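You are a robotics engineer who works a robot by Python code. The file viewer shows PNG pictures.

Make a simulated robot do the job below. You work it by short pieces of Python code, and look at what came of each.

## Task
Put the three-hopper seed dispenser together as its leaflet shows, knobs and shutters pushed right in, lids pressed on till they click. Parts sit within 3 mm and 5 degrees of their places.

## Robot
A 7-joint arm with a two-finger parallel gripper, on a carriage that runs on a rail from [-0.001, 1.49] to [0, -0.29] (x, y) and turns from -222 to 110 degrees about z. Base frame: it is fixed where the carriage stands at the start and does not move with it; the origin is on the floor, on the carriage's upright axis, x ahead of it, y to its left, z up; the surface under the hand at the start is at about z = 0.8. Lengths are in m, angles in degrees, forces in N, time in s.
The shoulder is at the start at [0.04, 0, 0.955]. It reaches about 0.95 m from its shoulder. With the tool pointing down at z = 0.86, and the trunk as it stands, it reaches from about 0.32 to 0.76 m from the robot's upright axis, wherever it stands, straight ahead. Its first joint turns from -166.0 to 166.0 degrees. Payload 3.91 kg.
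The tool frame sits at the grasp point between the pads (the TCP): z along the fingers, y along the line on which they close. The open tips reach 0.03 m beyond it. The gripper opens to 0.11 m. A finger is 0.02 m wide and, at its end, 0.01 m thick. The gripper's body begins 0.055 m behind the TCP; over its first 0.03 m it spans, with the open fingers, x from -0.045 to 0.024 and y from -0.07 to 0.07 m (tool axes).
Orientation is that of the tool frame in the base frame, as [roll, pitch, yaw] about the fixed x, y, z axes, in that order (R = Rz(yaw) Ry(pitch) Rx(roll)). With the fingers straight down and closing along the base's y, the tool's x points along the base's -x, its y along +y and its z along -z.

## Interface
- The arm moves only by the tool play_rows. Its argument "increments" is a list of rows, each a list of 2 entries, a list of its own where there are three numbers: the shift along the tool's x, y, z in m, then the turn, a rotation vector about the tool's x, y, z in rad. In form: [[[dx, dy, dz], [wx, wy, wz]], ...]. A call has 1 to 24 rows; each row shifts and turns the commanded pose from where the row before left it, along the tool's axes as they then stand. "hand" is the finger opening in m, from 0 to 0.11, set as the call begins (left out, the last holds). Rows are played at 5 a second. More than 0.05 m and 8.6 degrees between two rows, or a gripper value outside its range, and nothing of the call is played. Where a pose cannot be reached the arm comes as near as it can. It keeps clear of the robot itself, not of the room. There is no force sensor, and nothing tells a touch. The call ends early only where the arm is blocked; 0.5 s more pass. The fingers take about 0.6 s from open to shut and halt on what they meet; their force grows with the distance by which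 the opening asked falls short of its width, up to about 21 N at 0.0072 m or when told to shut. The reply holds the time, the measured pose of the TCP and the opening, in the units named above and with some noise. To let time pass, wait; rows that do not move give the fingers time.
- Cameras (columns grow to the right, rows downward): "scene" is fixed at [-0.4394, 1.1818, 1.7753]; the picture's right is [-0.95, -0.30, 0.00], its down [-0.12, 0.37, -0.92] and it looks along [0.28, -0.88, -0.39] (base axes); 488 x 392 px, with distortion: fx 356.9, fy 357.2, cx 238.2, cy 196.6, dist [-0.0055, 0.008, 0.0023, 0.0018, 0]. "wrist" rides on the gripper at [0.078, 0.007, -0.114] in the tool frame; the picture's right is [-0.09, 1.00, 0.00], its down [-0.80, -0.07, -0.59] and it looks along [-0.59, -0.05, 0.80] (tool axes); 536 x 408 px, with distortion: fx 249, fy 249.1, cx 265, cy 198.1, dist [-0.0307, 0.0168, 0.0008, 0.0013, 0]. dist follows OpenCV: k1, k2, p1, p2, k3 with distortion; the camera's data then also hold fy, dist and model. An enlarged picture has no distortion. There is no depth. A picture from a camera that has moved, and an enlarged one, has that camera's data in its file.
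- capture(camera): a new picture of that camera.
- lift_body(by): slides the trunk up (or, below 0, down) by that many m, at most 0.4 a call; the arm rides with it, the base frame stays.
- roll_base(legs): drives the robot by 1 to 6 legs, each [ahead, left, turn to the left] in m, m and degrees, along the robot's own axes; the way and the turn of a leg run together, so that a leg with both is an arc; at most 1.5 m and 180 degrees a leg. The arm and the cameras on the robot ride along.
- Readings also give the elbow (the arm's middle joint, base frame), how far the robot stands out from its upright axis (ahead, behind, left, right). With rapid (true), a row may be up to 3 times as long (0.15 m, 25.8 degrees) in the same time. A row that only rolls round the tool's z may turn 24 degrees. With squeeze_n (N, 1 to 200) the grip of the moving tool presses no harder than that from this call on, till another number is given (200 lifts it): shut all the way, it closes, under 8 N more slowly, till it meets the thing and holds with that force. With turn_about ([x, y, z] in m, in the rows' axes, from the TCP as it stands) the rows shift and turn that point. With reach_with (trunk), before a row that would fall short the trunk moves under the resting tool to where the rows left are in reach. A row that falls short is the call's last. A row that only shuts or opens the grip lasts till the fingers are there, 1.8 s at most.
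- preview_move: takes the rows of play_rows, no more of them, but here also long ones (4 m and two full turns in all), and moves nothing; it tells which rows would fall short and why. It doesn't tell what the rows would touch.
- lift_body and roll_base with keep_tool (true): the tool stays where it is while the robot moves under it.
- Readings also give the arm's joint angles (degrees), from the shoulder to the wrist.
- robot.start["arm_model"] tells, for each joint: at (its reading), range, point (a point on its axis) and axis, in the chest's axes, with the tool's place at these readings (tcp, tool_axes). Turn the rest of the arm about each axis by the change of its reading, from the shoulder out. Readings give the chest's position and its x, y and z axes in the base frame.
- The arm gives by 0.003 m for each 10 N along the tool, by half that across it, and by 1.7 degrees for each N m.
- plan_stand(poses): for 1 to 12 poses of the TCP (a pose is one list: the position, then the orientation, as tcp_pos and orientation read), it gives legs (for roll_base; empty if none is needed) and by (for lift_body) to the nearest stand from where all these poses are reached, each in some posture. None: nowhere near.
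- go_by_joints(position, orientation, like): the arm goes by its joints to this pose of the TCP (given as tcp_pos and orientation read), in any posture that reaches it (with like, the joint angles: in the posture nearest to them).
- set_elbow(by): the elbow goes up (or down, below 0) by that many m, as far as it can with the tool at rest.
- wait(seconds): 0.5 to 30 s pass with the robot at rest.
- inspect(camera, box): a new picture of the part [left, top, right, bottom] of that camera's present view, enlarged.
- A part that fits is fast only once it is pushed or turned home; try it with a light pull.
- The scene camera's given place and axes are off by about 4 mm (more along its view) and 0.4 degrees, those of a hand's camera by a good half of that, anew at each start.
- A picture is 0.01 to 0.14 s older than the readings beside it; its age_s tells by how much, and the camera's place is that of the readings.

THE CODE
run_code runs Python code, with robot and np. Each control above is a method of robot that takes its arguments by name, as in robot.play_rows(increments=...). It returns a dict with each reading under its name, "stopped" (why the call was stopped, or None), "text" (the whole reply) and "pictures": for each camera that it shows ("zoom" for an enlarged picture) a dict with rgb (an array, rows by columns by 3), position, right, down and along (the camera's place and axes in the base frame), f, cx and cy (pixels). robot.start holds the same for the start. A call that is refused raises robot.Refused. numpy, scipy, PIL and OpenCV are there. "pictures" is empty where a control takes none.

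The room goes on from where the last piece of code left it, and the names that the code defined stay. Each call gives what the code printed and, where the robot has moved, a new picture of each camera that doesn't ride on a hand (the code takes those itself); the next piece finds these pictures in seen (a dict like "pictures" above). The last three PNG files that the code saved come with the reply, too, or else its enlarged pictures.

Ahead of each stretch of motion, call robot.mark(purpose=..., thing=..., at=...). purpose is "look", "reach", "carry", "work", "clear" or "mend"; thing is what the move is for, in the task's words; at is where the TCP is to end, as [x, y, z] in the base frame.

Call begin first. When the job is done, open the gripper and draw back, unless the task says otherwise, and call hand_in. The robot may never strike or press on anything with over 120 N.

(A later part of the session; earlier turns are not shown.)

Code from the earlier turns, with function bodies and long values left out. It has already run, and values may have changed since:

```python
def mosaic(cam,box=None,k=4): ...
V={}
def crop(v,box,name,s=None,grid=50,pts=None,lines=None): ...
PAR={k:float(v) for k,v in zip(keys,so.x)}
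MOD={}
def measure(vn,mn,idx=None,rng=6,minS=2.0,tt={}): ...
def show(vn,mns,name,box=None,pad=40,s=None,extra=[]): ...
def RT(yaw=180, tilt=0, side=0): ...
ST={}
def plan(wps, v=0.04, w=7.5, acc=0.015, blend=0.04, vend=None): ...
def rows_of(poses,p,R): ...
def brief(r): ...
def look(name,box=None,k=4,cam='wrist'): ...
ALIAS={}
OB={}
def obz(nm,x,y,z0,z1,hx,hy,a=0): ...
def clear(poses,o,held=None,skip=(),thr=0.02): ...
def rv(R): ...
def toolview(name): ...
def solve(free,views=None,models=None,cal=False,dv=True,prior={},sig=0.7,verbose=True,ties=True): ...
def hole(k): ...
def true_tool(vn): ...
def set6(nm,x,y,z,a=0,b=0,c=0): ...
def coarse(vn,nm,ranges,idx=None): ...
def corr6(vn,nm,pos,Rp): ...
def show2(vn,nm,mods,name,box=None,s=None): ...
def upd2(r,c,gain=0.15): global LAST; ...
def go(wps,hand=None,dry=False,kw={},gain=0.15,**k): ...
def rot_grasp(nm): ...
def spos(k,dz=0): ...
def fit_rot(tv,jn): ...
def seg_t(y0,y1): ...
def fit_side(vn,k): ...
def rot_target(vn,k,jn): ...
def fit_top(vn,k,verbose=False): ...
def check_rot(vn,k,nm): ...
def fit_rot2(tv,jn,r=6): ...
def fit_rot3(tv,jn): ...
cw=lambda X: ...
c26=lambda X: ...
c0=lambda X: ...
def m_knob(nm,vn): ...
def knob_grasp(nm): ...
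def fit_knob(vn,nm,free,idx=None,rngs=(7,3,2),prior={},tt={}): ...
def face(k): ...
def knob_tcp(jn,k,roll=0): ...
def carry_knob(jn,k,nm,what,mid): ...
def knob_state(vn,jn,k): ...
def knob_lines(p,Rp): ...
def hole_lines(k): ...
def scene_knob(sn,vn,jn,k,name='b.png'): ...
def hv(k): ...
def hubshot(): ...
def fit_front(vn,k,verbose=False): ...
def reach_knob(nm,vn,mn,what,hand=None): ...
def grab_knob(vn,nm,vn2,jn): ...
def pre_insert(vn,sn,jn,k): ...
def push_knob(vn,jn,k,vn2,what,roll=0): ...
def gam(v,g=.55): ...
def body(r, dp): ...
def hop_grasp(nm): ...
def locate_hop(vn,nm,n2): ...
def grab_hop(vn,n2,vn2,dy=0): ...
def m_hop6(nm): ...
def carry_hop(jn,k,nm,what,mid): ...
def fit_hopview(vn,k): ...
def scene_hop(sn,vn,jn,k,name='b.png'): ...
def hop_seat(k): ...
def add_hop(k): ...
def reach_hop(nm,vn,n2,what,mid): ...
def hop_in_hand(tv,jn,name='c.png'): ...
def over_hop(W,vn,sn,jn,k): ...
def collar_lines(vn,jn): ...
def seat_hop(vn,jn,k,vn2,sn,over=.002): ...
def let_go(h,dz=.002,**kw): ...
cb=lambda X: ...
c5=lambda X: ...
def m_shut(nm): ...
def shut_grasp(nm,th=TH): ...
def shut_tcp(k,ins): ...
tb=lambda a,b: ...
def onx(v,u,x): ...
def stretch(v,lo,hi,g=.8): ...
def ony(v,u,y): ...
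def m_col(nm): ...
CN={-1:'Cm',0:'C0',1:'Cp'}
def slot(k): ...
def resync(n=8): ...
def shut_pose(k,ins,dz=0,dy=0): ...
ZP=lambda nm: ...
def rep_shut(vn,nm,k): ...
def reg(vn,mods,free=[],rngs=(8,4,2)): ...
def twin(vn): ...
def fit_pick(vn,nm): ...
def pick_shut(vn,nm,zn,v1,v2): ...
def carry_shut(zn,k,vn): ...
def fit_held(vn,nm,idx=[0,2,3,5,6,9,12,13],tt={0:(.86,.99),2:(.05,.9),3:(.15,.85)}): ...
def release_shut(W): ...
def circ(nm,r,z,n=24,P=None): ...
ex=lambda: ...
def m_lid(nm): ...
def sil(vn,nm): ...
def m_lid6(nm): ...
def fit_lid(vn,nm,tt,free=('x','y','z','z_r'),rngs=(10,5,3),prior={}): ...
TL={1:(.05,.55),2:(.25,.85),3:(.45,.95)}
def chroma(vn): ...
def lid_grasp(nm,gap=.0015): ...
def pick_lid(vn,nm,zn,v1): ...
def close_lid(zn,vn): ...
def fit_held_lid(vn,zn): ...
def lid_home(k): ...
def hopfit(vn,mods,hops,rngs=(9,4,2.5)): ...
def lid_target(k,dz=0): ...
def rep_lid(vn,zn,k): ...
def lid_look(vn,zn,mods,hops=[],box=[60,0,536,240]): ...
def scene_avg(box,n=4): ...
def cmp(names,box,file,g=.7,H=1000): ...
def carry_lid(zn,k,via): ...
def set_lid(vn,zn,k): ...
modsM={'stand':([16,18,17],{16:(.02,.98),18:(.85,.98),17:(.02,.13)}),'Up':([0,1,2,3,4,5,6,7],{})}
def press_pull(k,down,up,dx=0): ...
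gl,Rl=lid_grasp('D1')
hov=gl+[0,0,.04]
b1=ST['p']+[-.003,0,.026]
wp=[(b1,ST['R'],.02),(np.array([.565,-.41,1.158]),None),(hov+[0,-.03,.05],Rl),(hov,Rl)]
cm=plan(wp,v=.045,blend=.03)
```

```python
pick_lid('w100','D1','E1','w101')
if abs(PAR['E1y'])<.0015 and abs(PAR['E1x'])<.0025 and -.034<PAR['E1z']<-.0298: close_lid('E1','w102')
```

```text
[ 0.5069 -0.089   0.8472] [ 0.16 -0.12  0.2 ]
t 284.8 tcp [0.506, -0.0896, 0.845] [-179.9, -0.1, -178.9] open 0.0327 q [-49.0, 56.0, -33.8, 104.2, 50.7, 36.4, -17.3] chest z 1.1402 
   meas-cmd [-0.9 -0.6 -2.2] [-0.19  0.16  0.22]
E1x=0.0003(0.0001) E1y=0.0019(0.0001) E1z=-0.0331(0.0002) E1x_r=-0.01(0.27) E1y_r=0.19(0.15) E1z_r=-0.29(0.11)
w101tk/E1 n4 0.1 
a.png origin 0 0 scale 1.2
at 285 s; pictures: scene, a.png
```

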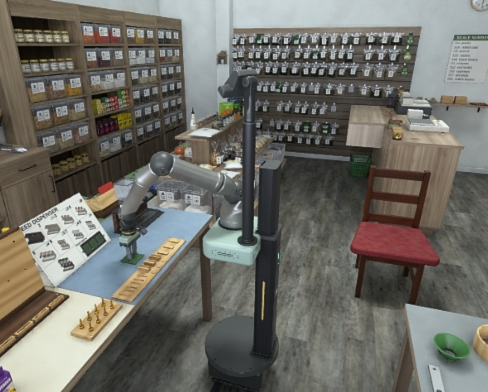

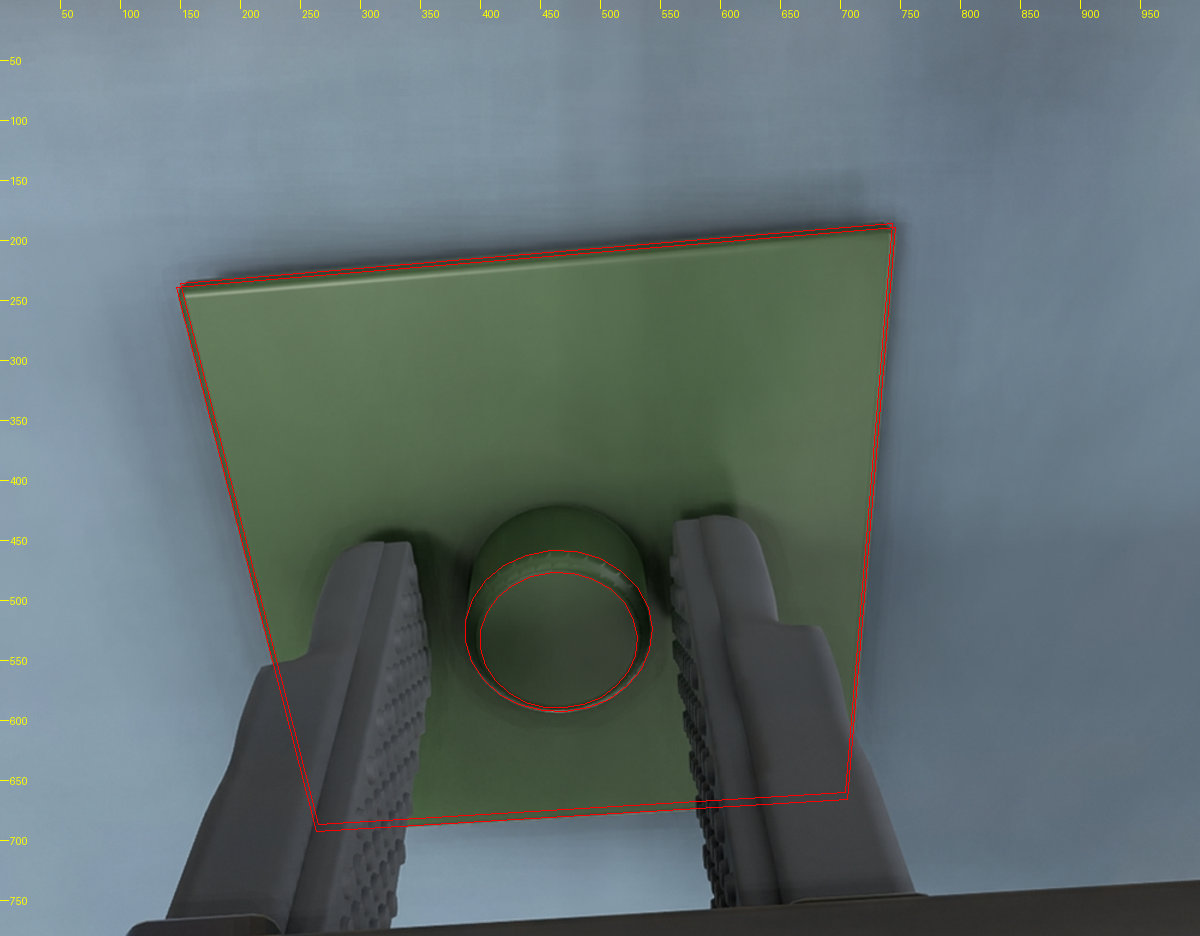

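```python
d=np.array([.0004,.0013,-.0013])
r=robot.play_rows(increments=[[(ST['cR'].T@d).tolist(),[0,0,0]],[[0,0,0],[0,0,0]],[[0,0,0],[0,0,0]]],hand=.018,squeeze_n=6); upd2(r,(ST['cp']+d,ST['cR']),0); brief(r)
PAR['E1z']=-.0318; PAR['E1y']=.0005; PAR['E1x']=-.0002
look('w102',[150,40,400,235],4); toolview('w102'); chroma('w102t'); fit_held_lid('w102','E1'); show('w102t',['E1'],'a.png',box=[0,0,1000,780])
```

```text
t 285.6 tcp [0.505, -0.0888, 0.8455] [-179.9, 0.2, -179.0] open 0.0237 q [-49.0, 55.9, -33.5, 104.4, 51.0, 35.7, -17.4] chest z 1.1402 
E1x=-0.0000(0.0001) E1y=0.0005(0.0001) E1z=-0.0320(0.0001) E1x_r=-0.01(0.27) E1y_r=0.66(0.16) E1z_r=-0.25(0.11)
w102tk/E1 n4 0.1 
a.png origin 0 0 scale 1.2
at 286 s; pictures: scene, a.png
```

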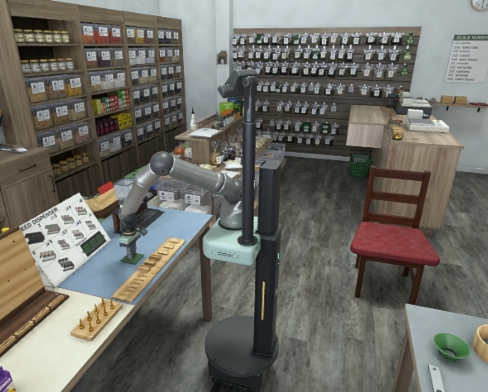

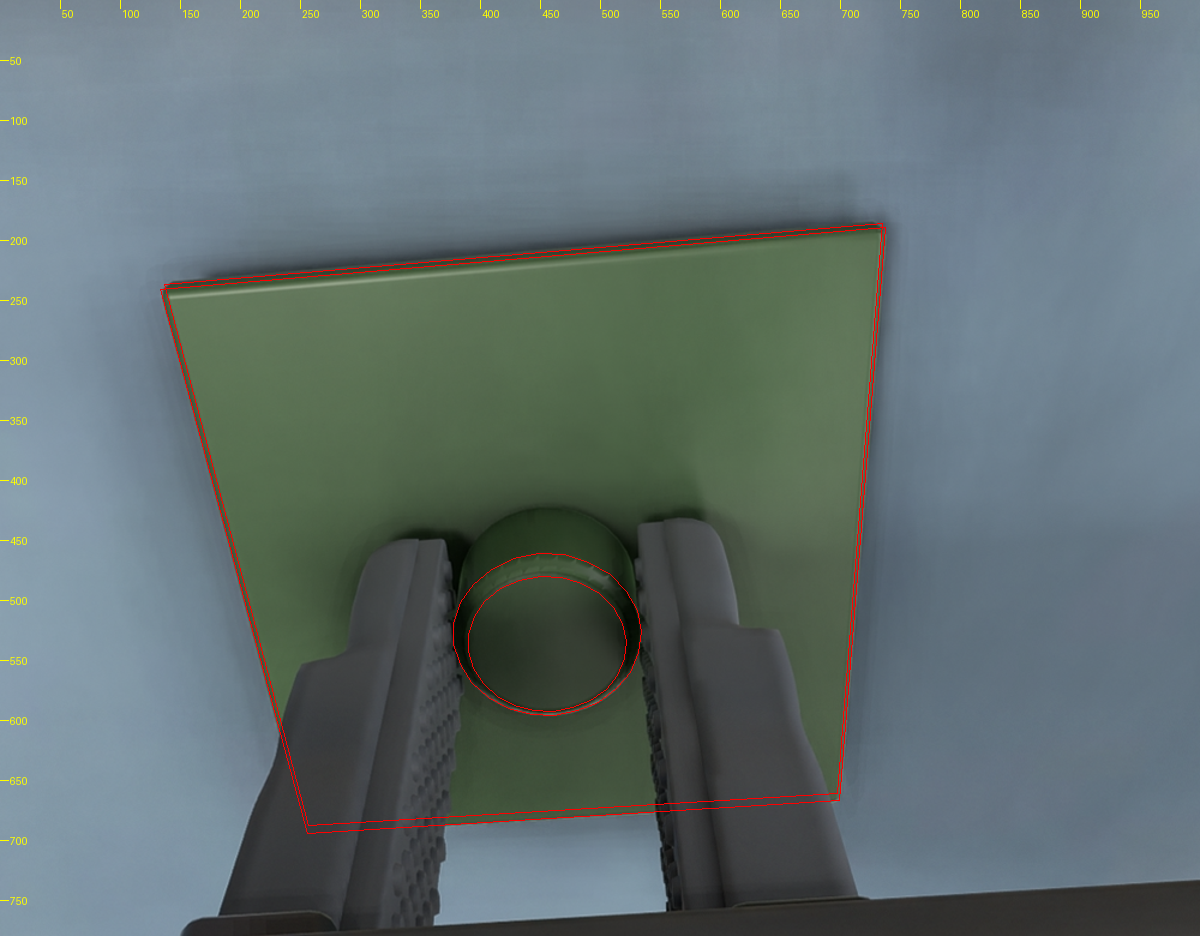

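```python
PAR['Upy']=-.3501; PAR['Upx']=.6872; OB.pop('lids')
wp=carry_lid('E1',1,[.565,-.275,1.15])
go(wp,hand=.012,kw=dict(squeeze_n=20),v=.045)
look('w103',[0,0,450,240],4); toolview('w103'); chroma('w103t'); fit_held_lid('w103','E1')
coarse('w103','Up',{'Upy':(.003,.0005),'Upx':(.002,.0005)},idx=[4,11,12,13,17,18])
mods={'stand':([16,17,12],{16:(.02,.98),17:(.02,.3),12:seg_t(.03,.07)}),'Up':([0,4,1,3,11,12,13],{1:(.01,.05),3:(.94,.99),4:(.05,.95)})}
hopfit('w103',mods,['Up'],rngs=(5,3,2)); rep_lid('w103','E1',1)
show2('w103','E1',['stand','Up'],'a.png'); show('w103',['Up'],'b.png',box=[720,230,1350,450])
```

```text
16 every row is in reach
clear(16 rows): held-U1 16@15
t 289.2 tcp [0.6864, -0.3526, 1.1504] [179.9, 0.3, -179.4] open 0.0228 q [-16.1, 50.1, -47.2, 58.5, 34.7, 83.4, -23.7] chest z 1.1407 
   meas-cmd [-0.5 -2.  -1.7] [0.09 0.36 0.26]
E1x=-0.0003(0.0001) E1y=0.0005(0.0001) E1z=-0.0319(0.0001) E1x_r=-0.00(0.27) E1y_r=0.57(0.16) E1z_r=-0.23(0.11)
w103tk/E1 n4 0.0 
Upx=0.6865(0.0002) Upy=-0.3497(0.0003) Upz=1.0929(0.0003) Upz_r=0.01(0.09)
w103/stand n3 0.4 ; w103/Up n7 0.2 
DV [-0.6  0.3  0.4 -1.3 -0.9 -1.1] view-cmd [-0.1 -1.6 -0.5] [0.03 0.1  0.18]
lid off [ 0.2 -2.3 22.7] ang [0.05 0.07 0.32]
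a.png origin 0 0 scale 0.667
b.png origin 720 230 scale 1.905
at 289 s; pictures: scene, a.png, b.png
```

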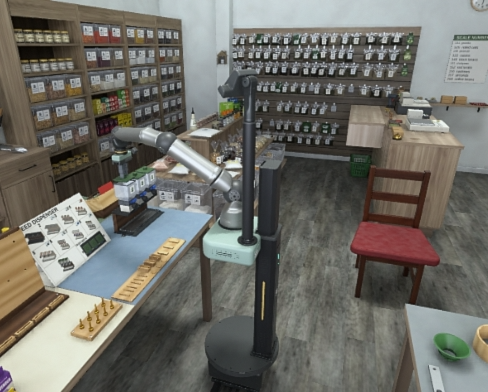

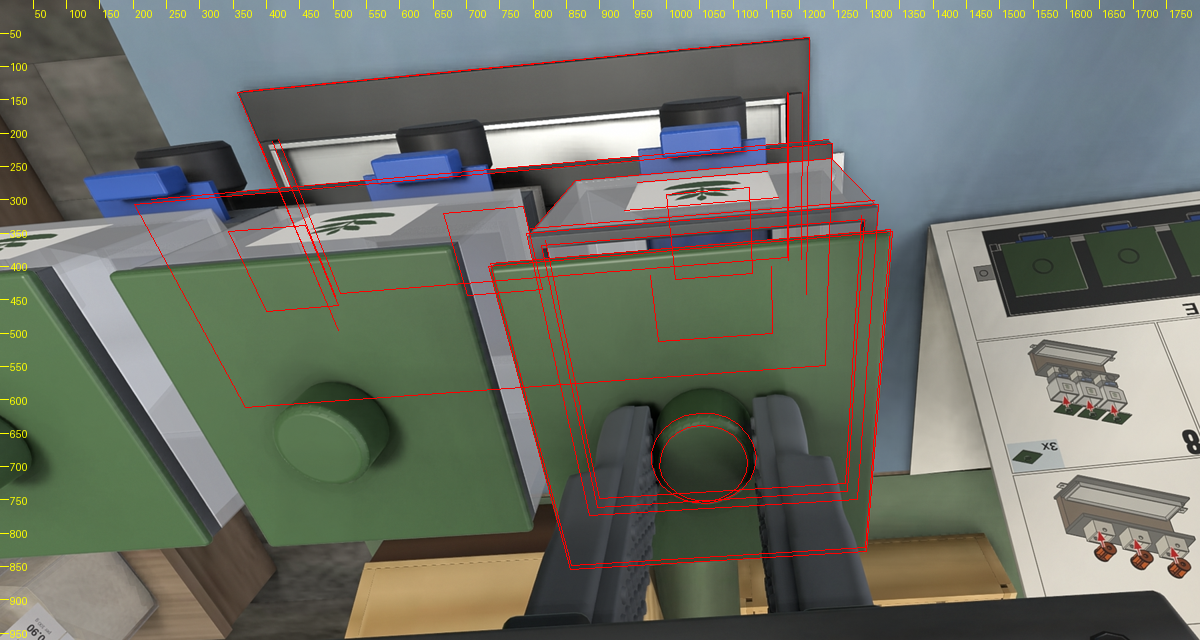

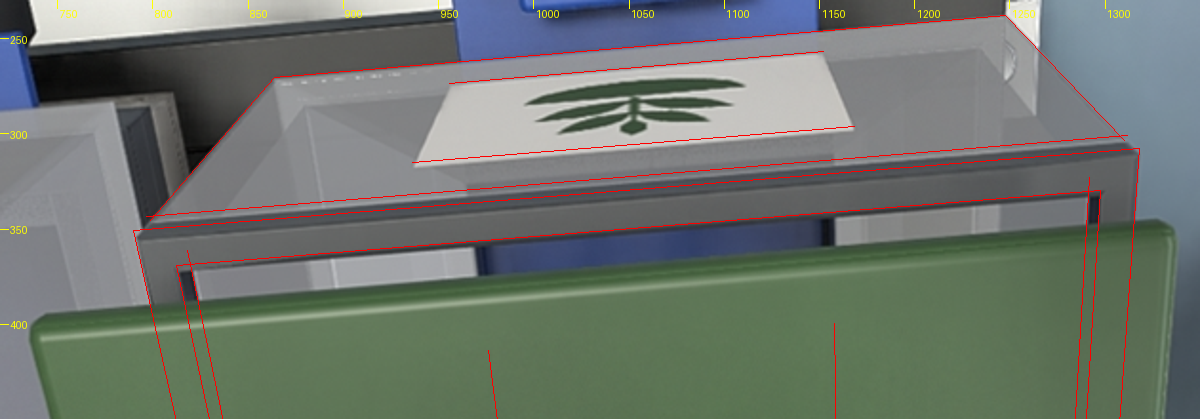

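```python
set_lid('w103','E1',1)
modsN={'stand':([16,17,12],{16:(.02,.98),17:(.02,.3),12:seg_t(.03,.07)}),'Up':([11,12,13,17,18],{})}
lid_look('w104','E1',modsN,box=[0,0,450,240]); rep_lid('w104','E1',1)
V['s104']=mosaic('scene',[88,155,168,220],6); crop(gam(V['s104'],.7),[120,80,360,260],'c.png'); crop(gam(V['w104'],.7),[640,100,1440,500],'b.png')
```

```text
[ -0.6   2.5 -21.2] [-0.05 -0.07 -0.32]
t 290.9 tcp [0.6846, -0.3499, 1.1319] [179.9, 1.0, -179.8] open 0.0228 q [-17.9, 51.0, -48.9, 61.7, 36.9, 80.5, -24.6] chest z 1.141 
   meas-cmd [-1.7 -1.5  1.3] [ 0.13 -0.33  0.14]
E1x=-0.0003(0.0001) E1y=0.0005(0.0001) E1z=-0.0319(0.0001) E1x_r=0.00(0.27) E1y_r=0.56(0.16) E1z_r=-0.25(0.11)
w104tk/E1 n4 0.0 

w104/stand n3 1.2 ; w104/Up n2 1.0 
DV [ 0.2  0.6  0.2 -0.  -0.   0.4] view-cmd [ 1.5 -1.5  2.4] [ 0.15 -0.25  0.02]
lid off [1.5 0.3 4.4] ang [ 0.13 -0.36 -0.17]
at 291 s; pictures: scene, c.png, b.png
```

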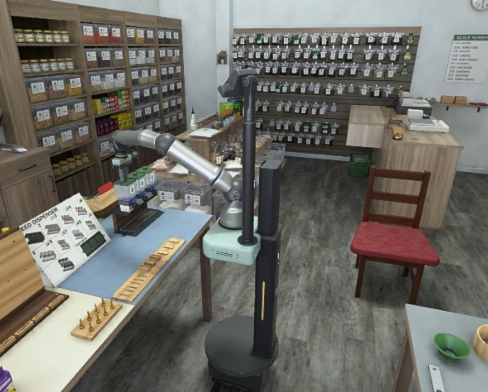

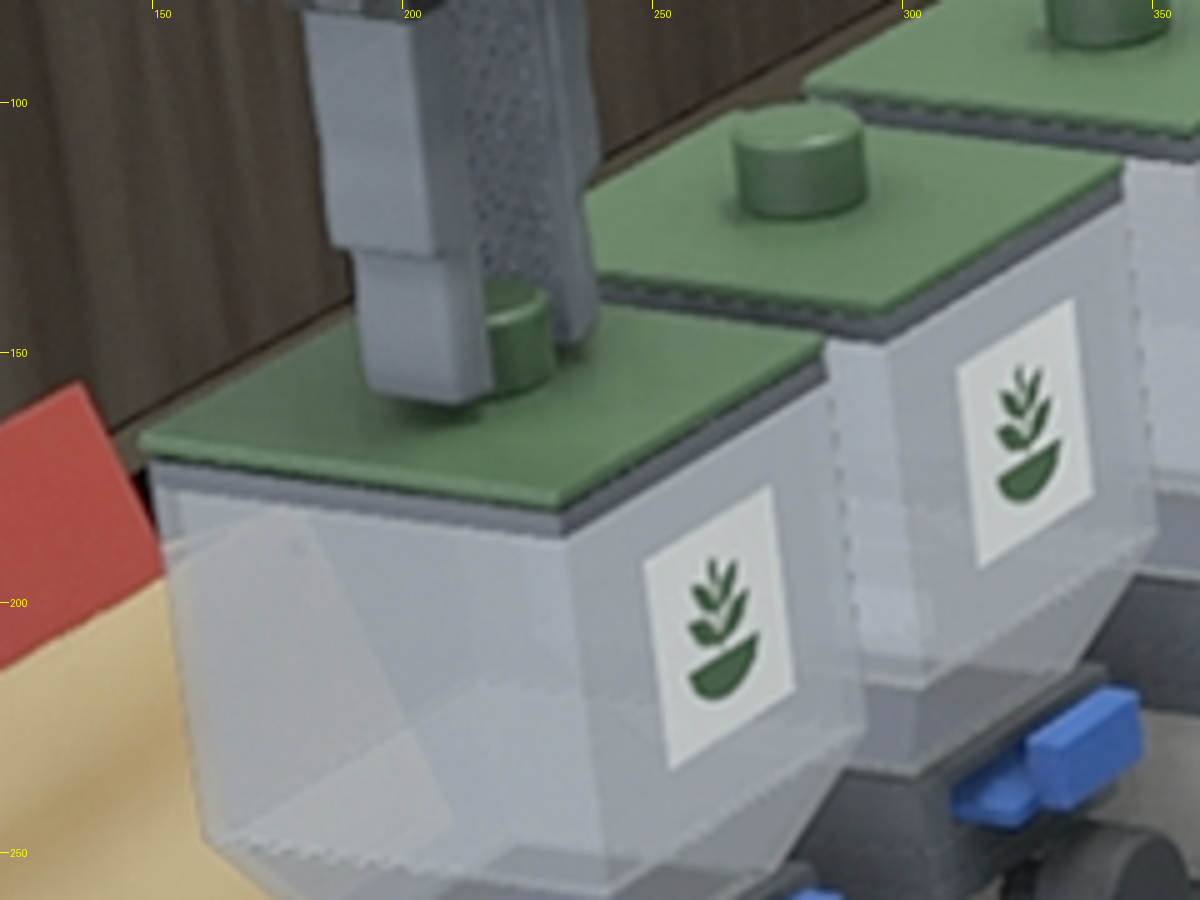

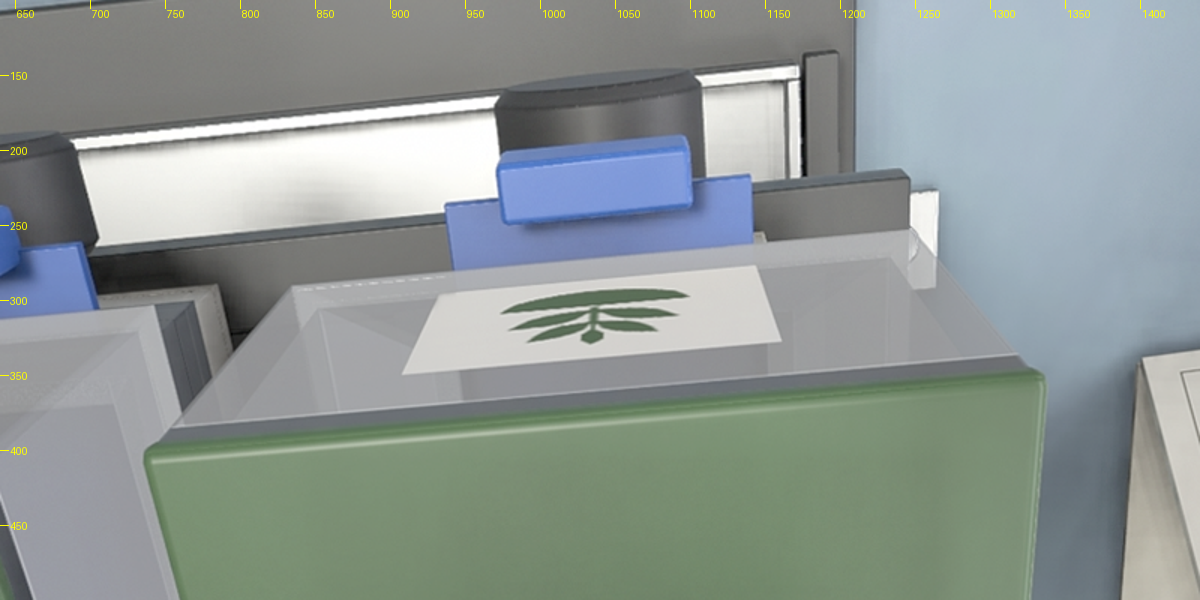

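```python
press_pull(1,.008,.004,dx=-.0004)
lid_look('w105','E1',modsN,box=[0,0,450,240]); rep_lid('w105','E1',1)
V['s105']=mosaic('scene',[88,155,168,220],6); cmp(('s104','s105'),[140,110,310,390],'a.png'); crop(gam(V['w105'],.7),[640,100,1440,500],'b.png')
```

```text
t 293.2 tcp [0.6859, -0.3485, 1.1341] [180.0, 0.8, -179.9] open 0.0228 q [-17.9, 50.7, -48.7, 61.6, 36.4, 80.7, -24.3] chest z 1.1408 
[ 0.  -0.1 -0.5] [ 0.03 -0.13  0.04]
E1x=-0.0004(0.0001) E1y=0.0005(0.0001) E1z=-0.0319(0.0001) E1x_r=-0.00(0.27) E1y_r=1.15(0.16) E1z_r=-0.26(0.11)
w105tk/E1 n4 0.1 

w105/stand n3 0.8 [12]; w105/Up n4 0.7 [17]
DV [ 0.2 -1.  -0.4 -1.8  1.7  0.1] view-cmd [-0.6 -0.7 -0.5] [ 0.03 -0.26  0.05]
lid off [-1.1  1.1  5.5] ang [ 0.    0.22 -0.16]
at 293 s; pictures: scene, a.png, b.png
```

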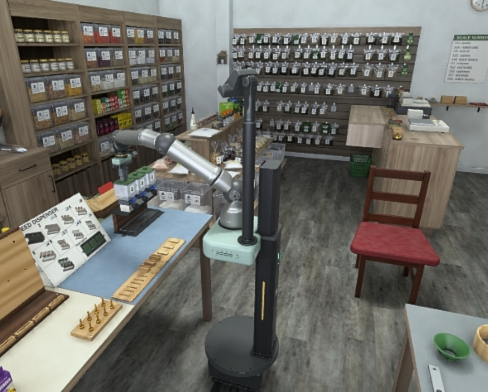

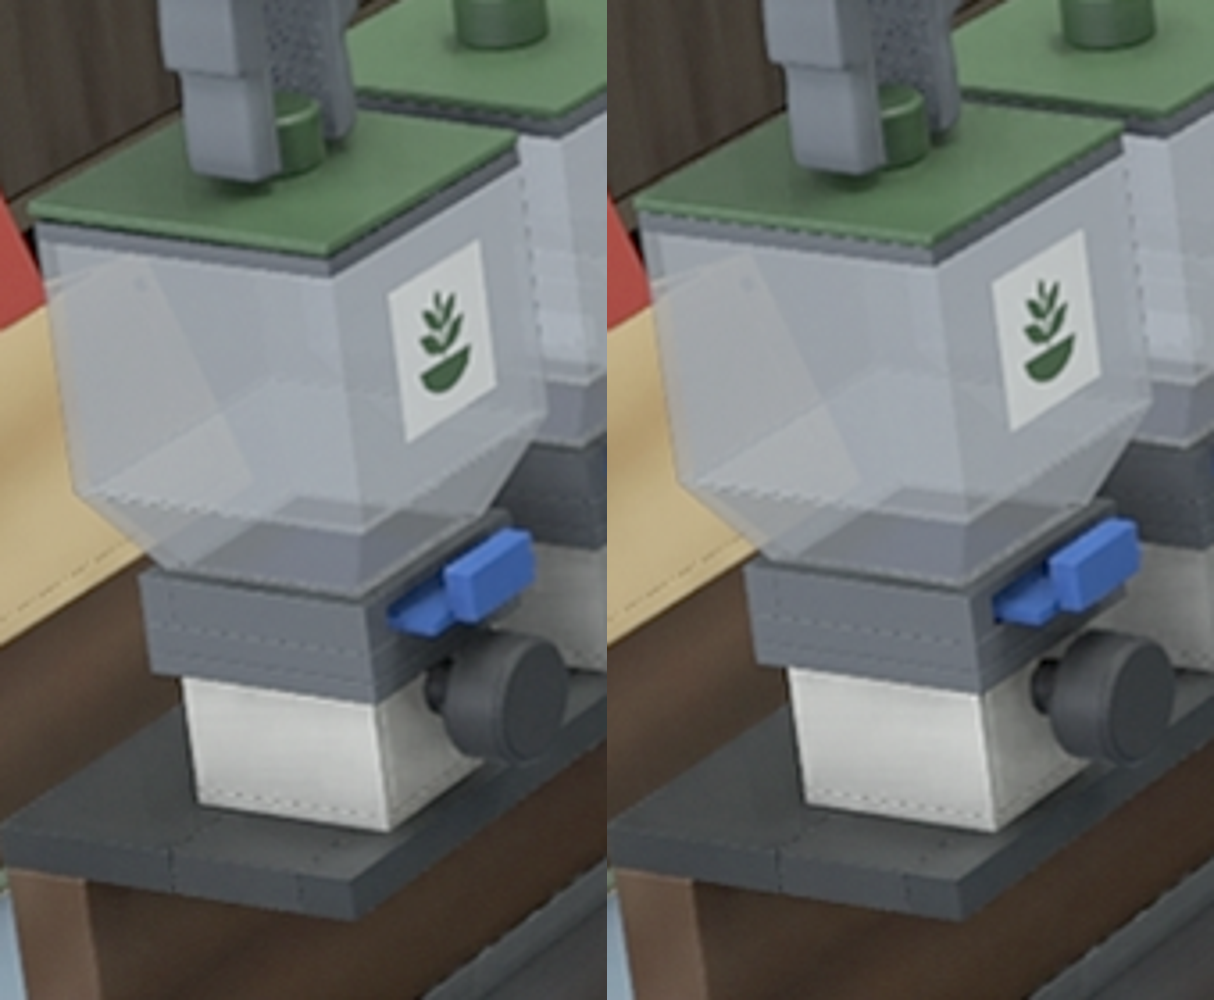

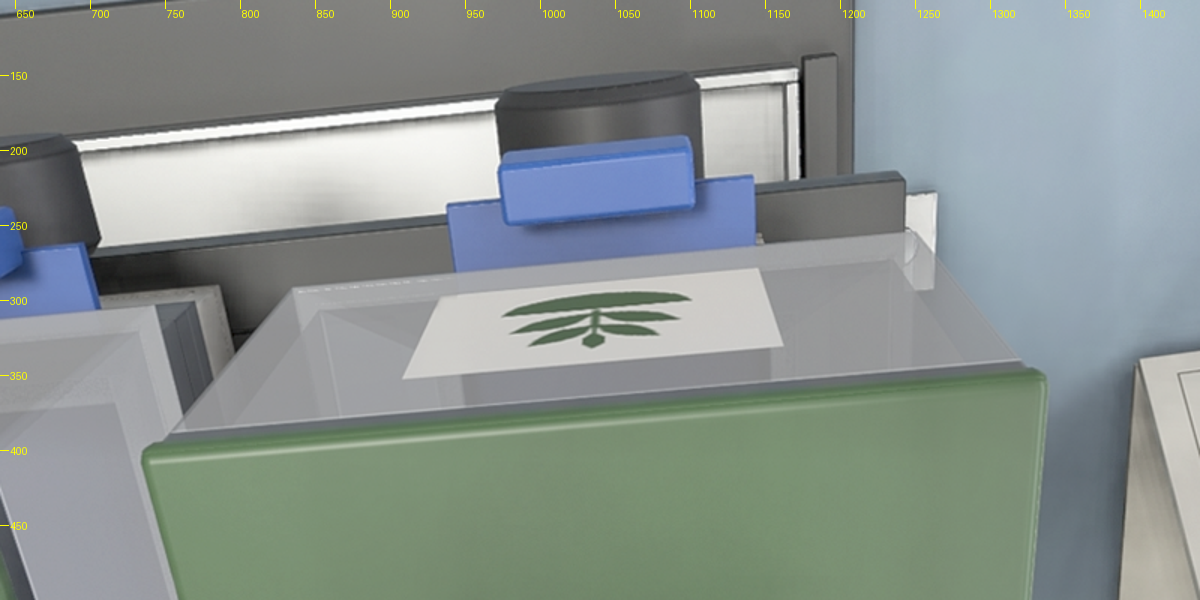

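```python
go([(ST['p']+[-.0002,0,-.0043],ST['R'],.0025)],gain=0)
robot.mark(purpose='clear',thing='lid',at=(ST['p']+[0,0,.027]).round(4).tolist())
let_go(.045,dz=.0016)
V['s106']=mosaic('scene',[88,155,168,220],6); cmp(('s104','s106'),[140,110,310,390],'a.png')
look('w106',[0,0,380,120],6)
crop(gam(V['w106'],.7),[100,200,1150,600],'b.png'); crop(gam(V['w106'],.7),[1100,100,2100,560],'c.png')
```

```text
t 293.9 tcp [0.6849, -0.3492, 1.1303] [179.9, 1.1, -179.9] open 0.0228 q [-18.1, 50.6, -48.6, 62.5, 36.5, 79.8, -24.6] chest z 1.141 
   meas-cmd [-0.8 -0.8 -0. ] [ 0.13 -0.43  0.04]
t 294.4 tcp [0.685, -0.349, 1.1317] [-180.0, 1.0, -179.9] open 0.0449 q [-18.0, 50.7, -48.6, 62.0, 36.4, 80.2, -24.4] chest z 1.1409
at 294 s; pictures: scene, a.png, b.png, c.png
```

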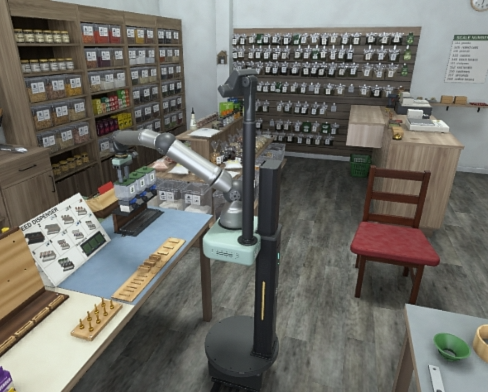

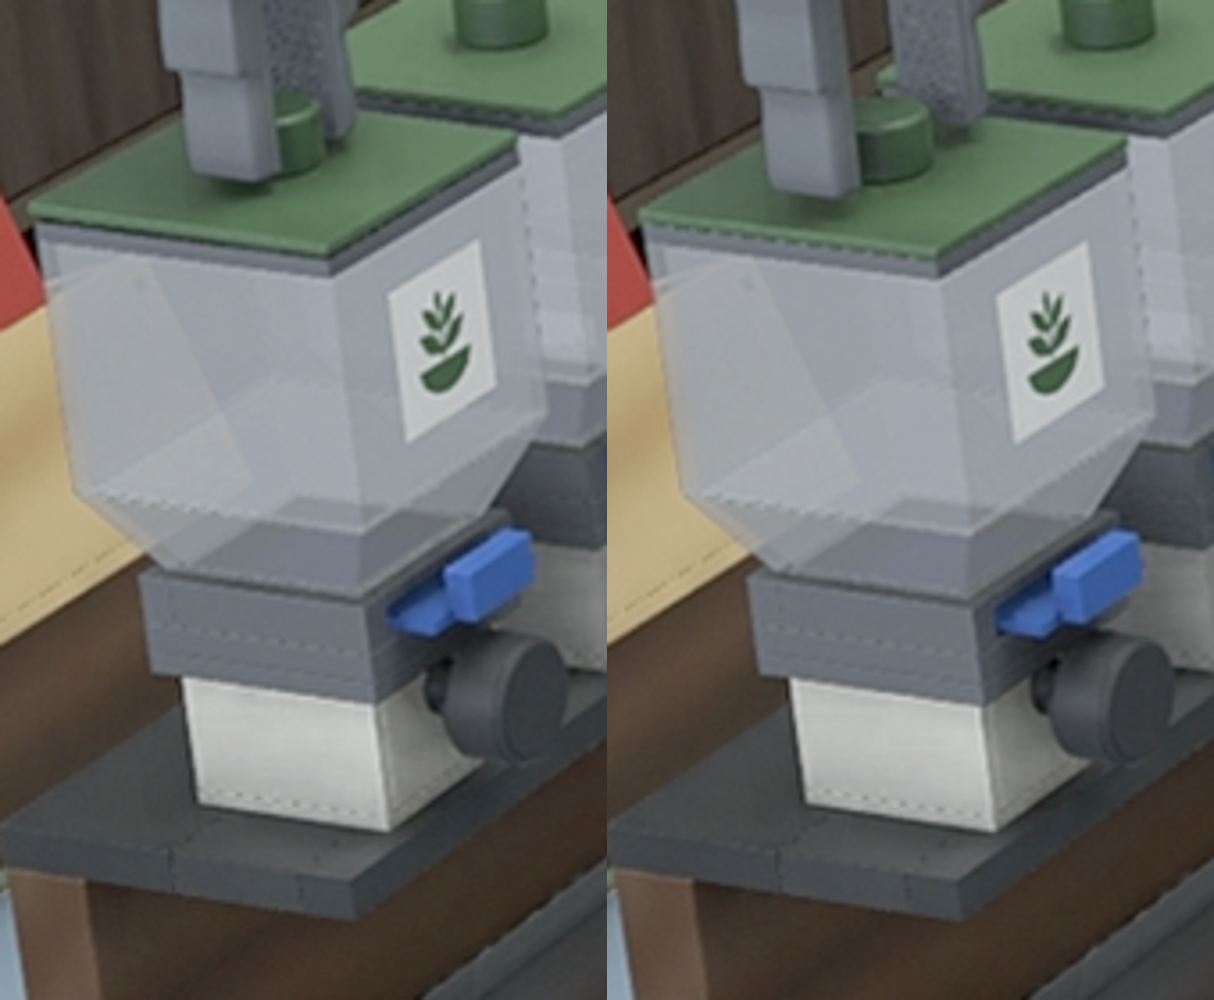

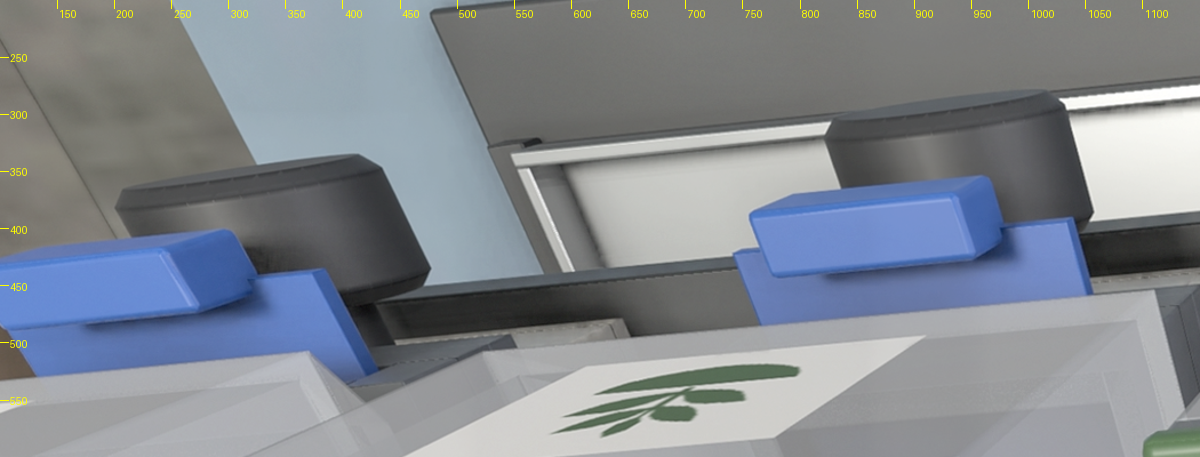

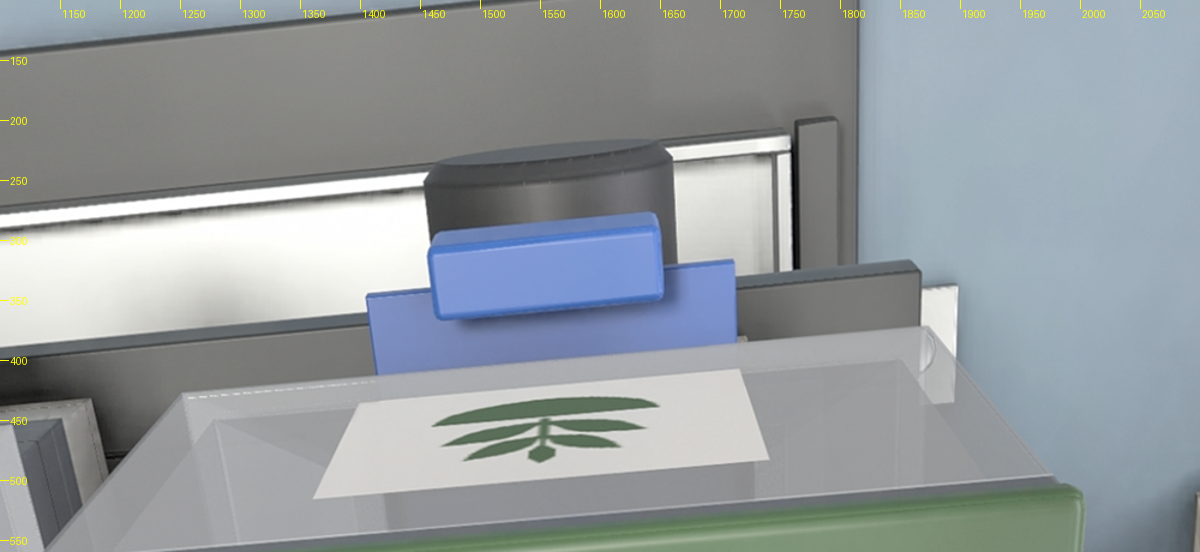

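```python
obz('L1',.687,-.35,1.09,1.097,.043,.043); obz('Lk1',.687,-.35,1.097,1.113,.012,.012)
F=np.array([.52,-.42,1.125])
wp=[(ST['p']+[-.003,0,.028],ST['R'],.02),(np.array([.60,-.375,1.162]),None),(F,RT(180,24))]
cm=go(wp,dry=True,blend=.025); clear(cm,.11)
robot.mark(purpose='clear',thing='lid',at=F.tolist())
go(wp,hand=.11,blend=.025)
look('w107',[80,0,440,240],6)
crop(gam(V['w107'],.7),[0,100,2160,1440],'a.png',grid=100)
V['s107']=mosaic('scene',[92,158,178,242],6); crop(gam(V['s107'],.75),[0,0,516,504],'b.png')
```

```text
9 every row is in reach
clear(9 rows): fing-L0 7@0, fing-U0 11@0, fing-L1 13@0, fing-U1 16@0
t 296.7 tcp [0.5181, -0.4205, 1.1261] [179.9, 24.2, 179.8] open 0.1098 q [-27.0, 16.7, -52.1, 117.2, 39.7, 35.3, -50.8] chest z 1.1408 
   meas-cmd [-1.9 -0.5  1.1] [ 0.09 -0.2  -0.16]
at 297 s; pictures: scene, a.png, b.png
```

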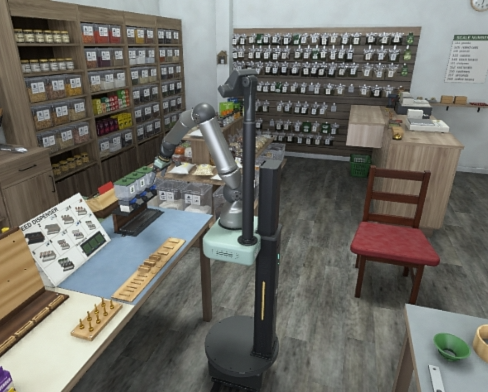

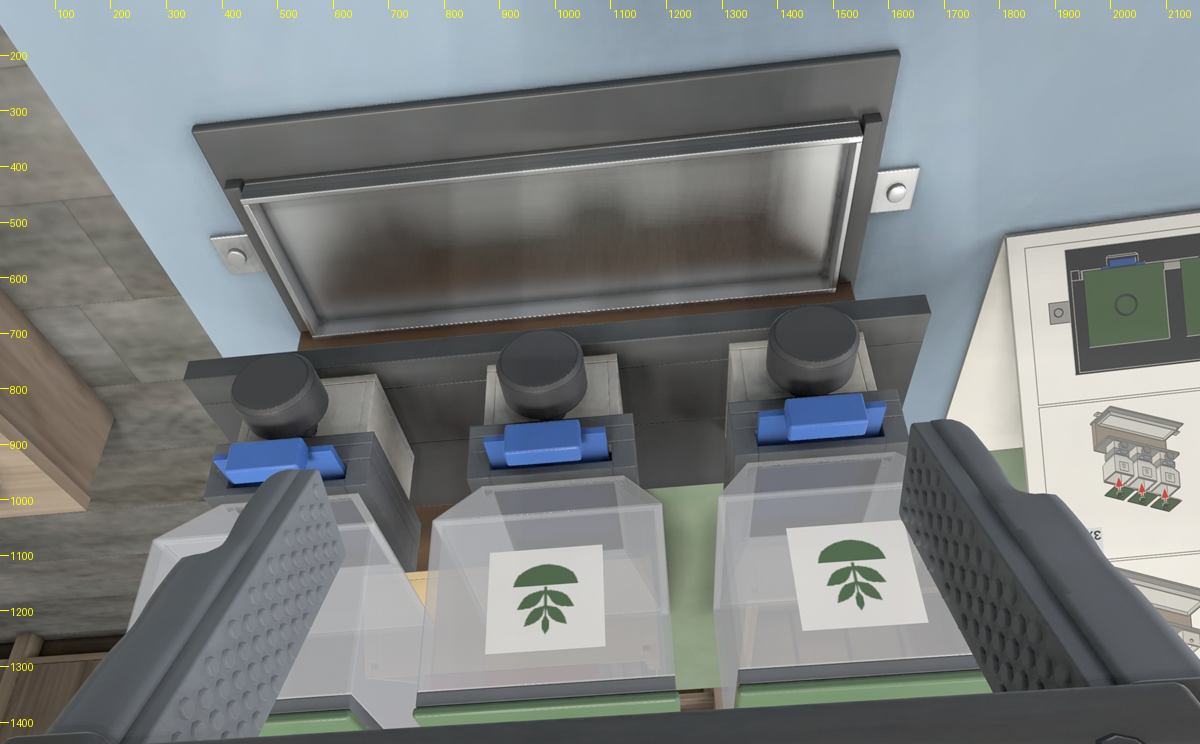

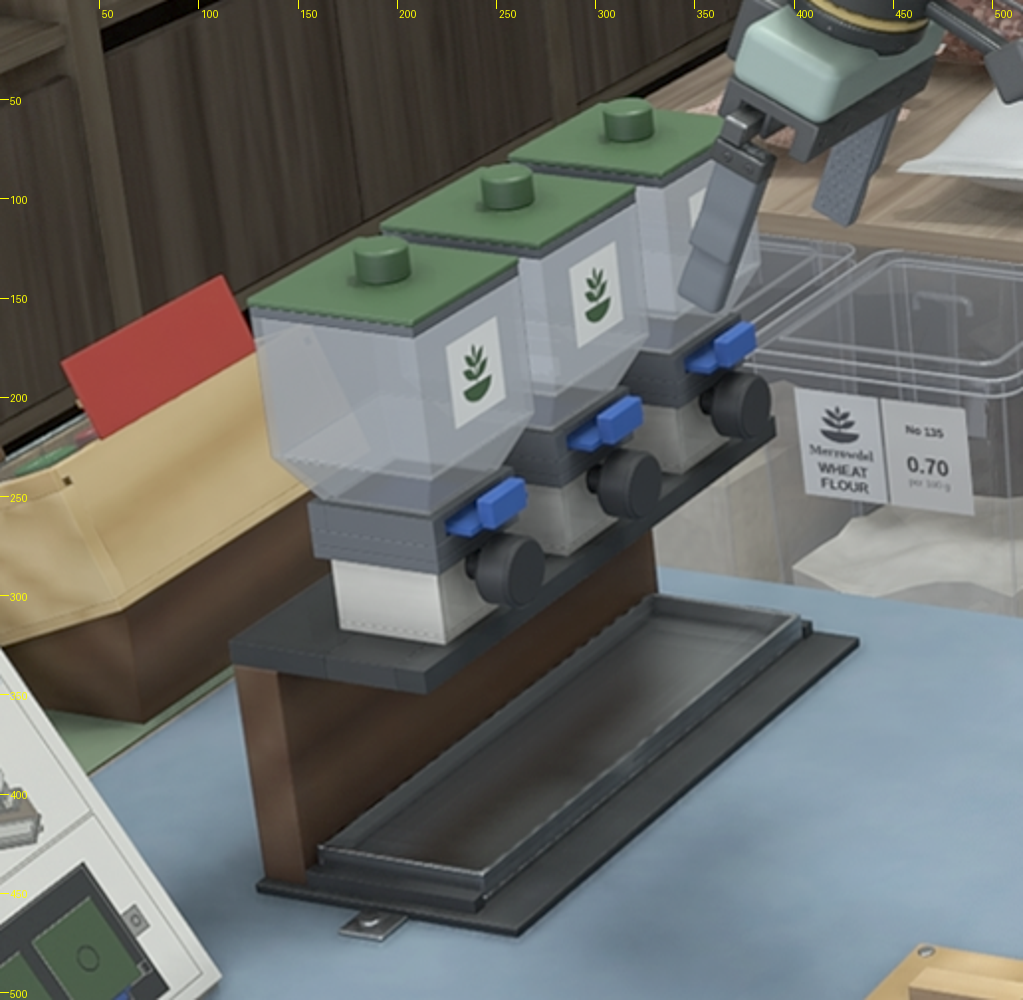

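```python
V['w107g']=gam(V['w107'],.7); ALIAS['w107g']='w107'; V['w106g']=gam(V['w106'],.7); ALIAS['w106g']='w106'
reg('w107',{'stand':([16,27,17,18,12,26,13,15],{16:(.03,.97),27:(.03,.97),17:(.02,.3),18:(.7,.98),12:seg_t(.04,.075),26:seg_t(.04,.075),13:(.01,.4),15:(.7,.99)})},rngs=(9,4,2))
reg('w106',{'stand':([16,17,18,12,13,20],{16:(.03,.97),17:(.02,.3),18:(.85,.98),12:seg_t(.03,.07),13:(.01,.07),20:(.02,.25)})},rngs=(12,5,2))
YN={-1:'Y1',0:'Y2',1:'Y3'}
for k in(-1,0,1):
    c=slot(k); nm=YN[k]; MOD[nm]=m_shut(nm); set6(nm,c[0]-.013,c[1],c[2]+.0005,0,0,.1)
    coarse('w107g',nm,{nm+'x':(.002,.0005),nm+'y':(.002,.0005)},idx=[5,6,9,10,11,12,13])
    for g in(6,3,2):
        measure('w107g',nm,[5,9,10,11,12,13,0,1],rng=g,tt={0:(.01,.1),1:(.01,.1),10:(.1,.6),11:(.4,.9)})
        measure('w106g',nm,[6,9,11,1],rng=g,tt={1:(.01,.12),11:(.55,.95),6:(.55,.95),9:(.55,.95)})
        solve([nm+'x',nm+'y',nm+'z'],views=['w107g','w106g'],models=[nm],dv=False,ties=False,verbose=g==2)
    cn=CN[k]
    for g in(6,3,2):
        measure('w107g',cn,[0,1,2],rng=g,tt={0:(.75,.97),1:(.1,.5),2:(.1,.5)}); solve([cn+'x',cn+'y'],views=['w107g'],models=[cn],dv=False,ties=False,verbose=False)
    h=hole(k)
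    print(k,'collar centre - hole',((np.array([PAR[cn+'x']+.033,PAR[cn+'y']])-h[:2])*1000).round(1),'shutter in',round((PAR[nm+'x']+.0695-PAR[cn+'x'])*1000,1),'rear edge ahead of hole',round((h[0]-PAR[nm+'x'])*1000,1))
show('w107g',['Y1','Y2','Y3','Cm','C0','Cp'],'a.png',box=[300,620,1700,1080]); show('w106g',['Y1','Y2','Y3','stand'],'b.png',box=[50,100,1950,600])
```

```text
w107/stand n8 0.2 
DV [-0.6  0.6  0.5 -0.9 -1.2 -0.3] view-cmd [-0.6 -0.7  1.6] [ 0.05 -0.27 -0.18]

w106/stand n6 0.4 
DV [-0.4  0.3 -0.4 -1.2 -0.6 -1. ] view-cmd [166.9  71.9   6.6] [-0.16 22.91  0.15]
Y1x=0.6397(0.0001) Y1y=-0.5583(0.0001) Y1z=0.9883(0.0001)
w107g/Y1 n8 0.3 ; w106g/Y1 n4 0.4 
-1 collar centre - hole [-0.6  0.3] shutter in 56.7 rear edge ahead of hole 46.4
Y2x=0.6420(0.0001) Y2y=-0.4531(0.0001) Y2z=0.9884(0.0001)
w107g/Y2 n8 0.3 ; w106g/Y2 n4 0.3 
0 collar centre - hole [1.3 1.5] shutter in 57.2 rear edge ahead of hole 44.0
Y3x=0.6406(0.0001) Y3y=-0.3489(0.0001) Y3z=0.9883(0.0001)
w107g/Y3 n8 0.4 ; w106g/Y3 n4 0.6 
1 collar centre - hole [ 0.  -0.1] shutter in 57.2 rear edge ahead of hole 45.3
a.png origin 300 620 scale 0.857
b.png origin 50 100 scale 0.632
at 297 s; pictures: a.png, b.png
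```

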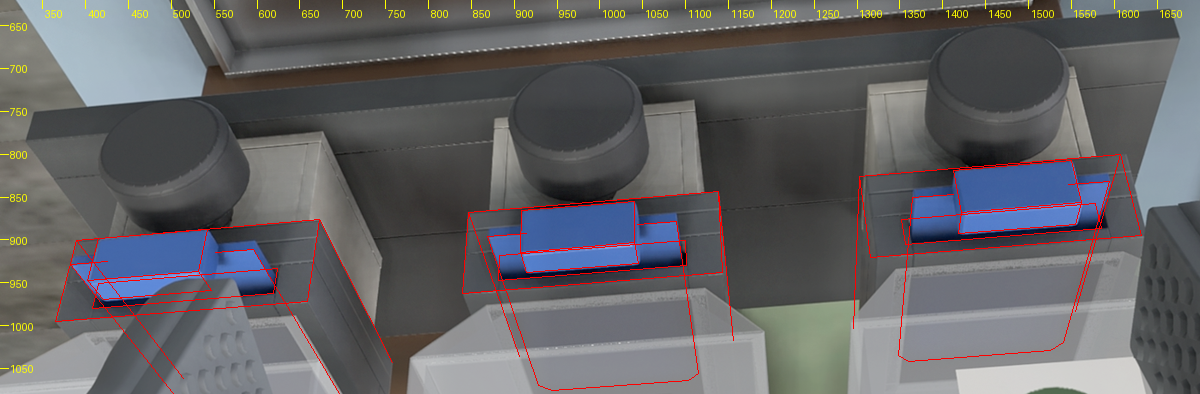

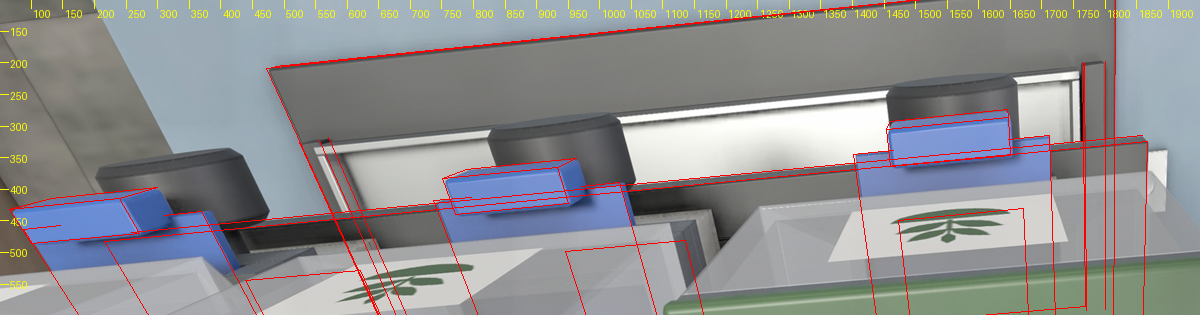

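```python
def m_knob(nm):
    def g(P):
        a=np.linspace(0,2*np.pi,25); out=[]
        for dx,r in((0,P['kr0']),(.0022,P['kr1'])):
            p=[np.array([P[nm+'x']+dx,P[nm+'y']+r*np.cos(t),P[nm+'z']+r*np.sin(t)]) for t in a]; out+=list(zip(p[:-1],p[1:]))
        return out
    return g
PAR.update(kr0=.0148,kr1=.017)
KN={-1:'Wm',0:'W0',1:'Wp'}
for k,nm in KN.items():
    h=spos(k); PAR.update({nm+'x':h[0]-.0568,nm+'y':h[1],nm+'z':.9597}); MOD[nm]=m_knob(nm)
    for g in(8,4,2):
        measure('w107g',nm,[24+i for i in(0,1,2,3,4,5,6,7,8,9,10,11)]+list(range(14,22)),rng=g,minS=1.)
        measure('w106g',nm,list(range(14,22)),rng=g,minS=1.)
        solve([nm+'x',nm+'y',nm+'z'],views=['w107g','w106g'],models=[nm],dv=False,ties=False,prior={nm+'z':(.9597,.0005)},verbose=g==2)
    print(k,'knob face ahead of hole centre',round((hole(k)[0]-PAR[nm+'x'])*1000,1),'dy',round((PAR[nm+'y']-hole(k)[1])*1000,1))
show('w107g',['Wm','W0','Wp'],'a.png',box=[350,600,1650,950]); show('w106g',['Wm','W0','Wp'],'b.png',box=[150,180,1750,520])
print([ (m,[round(PAR[k],4) for k in PAR if k.startswith(m) and len(k)<=len(m)+1]) for m in('T','T2')])
for i,s in enumerate(MOD['T2'](PAR)): print(i,np.round(s[0],4),np.round(s[1],4))
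look('w107L',[395,90,536,185],6); crop(V['w107L'],[0,0,846,570],'c.png')
```

```text
Wmx=0.6305(0.0000) Wmy=-0.5603(0.0001) Wmz=0.9574(0.0001)
w107g/Wm n19 0.7 [14]; w106g/Wm n7 0.5 
-1 knob face ahead of hole centre 55.7 dy -2.3
W0x=0.6306(0.0000) W0y=-0.4539(0.0001) W0z=0.9575(0.0001)
w107g/W0 n20 0.3 ; w106g/W0 n8 0.3 
0 knob face ahead of hole centre 55.4 dy 0.0
Wpx=0.6303(0.0000) Wpy=-0.3485(0.0001) Wpz=0.9574(0.0001)
w107g/Wp n20 0.5 ; w106g/Wp n8 0.3 
1 knob face ahead of hole centre 55.6 dy 1.3
a.png origin 350 600 scale 0.923
b.png origin 150 180 scale 0.75
[('T', [0.6329, 0.0338, -1.764, 0.8135]), ('T2', [0.6864, -0.4539, 0.8205, 0.1])]
0 [ 0.6417 -0.6041  0.8205] [ 0.6411 -0.3039  0.8205]
1 [ 0.6411 -0.3039  0.8205] [ 0.7311 -0.3037  0.8205]
2 [ 0.7311 -0.3037  0.8205] [ 0.7317 -0.6039  0.8205]
3 [ 0.7317 -0.6039  0.8205] [ 0.6417 -0.6041  0.8205]
4 [ 0.6447 -0.6011  0.8205] [ 0.6441 -0.3068  0.8205]
5 [ 0.6441 -0.3068  0.8205] [ 0.7281 -0.3067  0.8205]
6 [ 0.7281 -0.3067  0.8205] [ 0.7287 -0.601   0.8205]
7 [ 0.7287 -0.601   0.8205] [ 0.6447 -0.6011  0.8205]
8 [ 0.6417 -0.6041  0.8065] [ 0.6411 -0.3039  0.8065]
9 [ 0.6411 -0.3039  0.8065] [ 0.7311 -0.3037  0.8065]
10 [ 0.7311 -0.3037  0.8065] [ 0.7317 -0.6039  0.8065]
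11 [ 0.7317 -0.6039  0.8065] [ 0.6417 -0.6041  0.8065]
at 297 s; pictures: a.png, b.png, c.png
```

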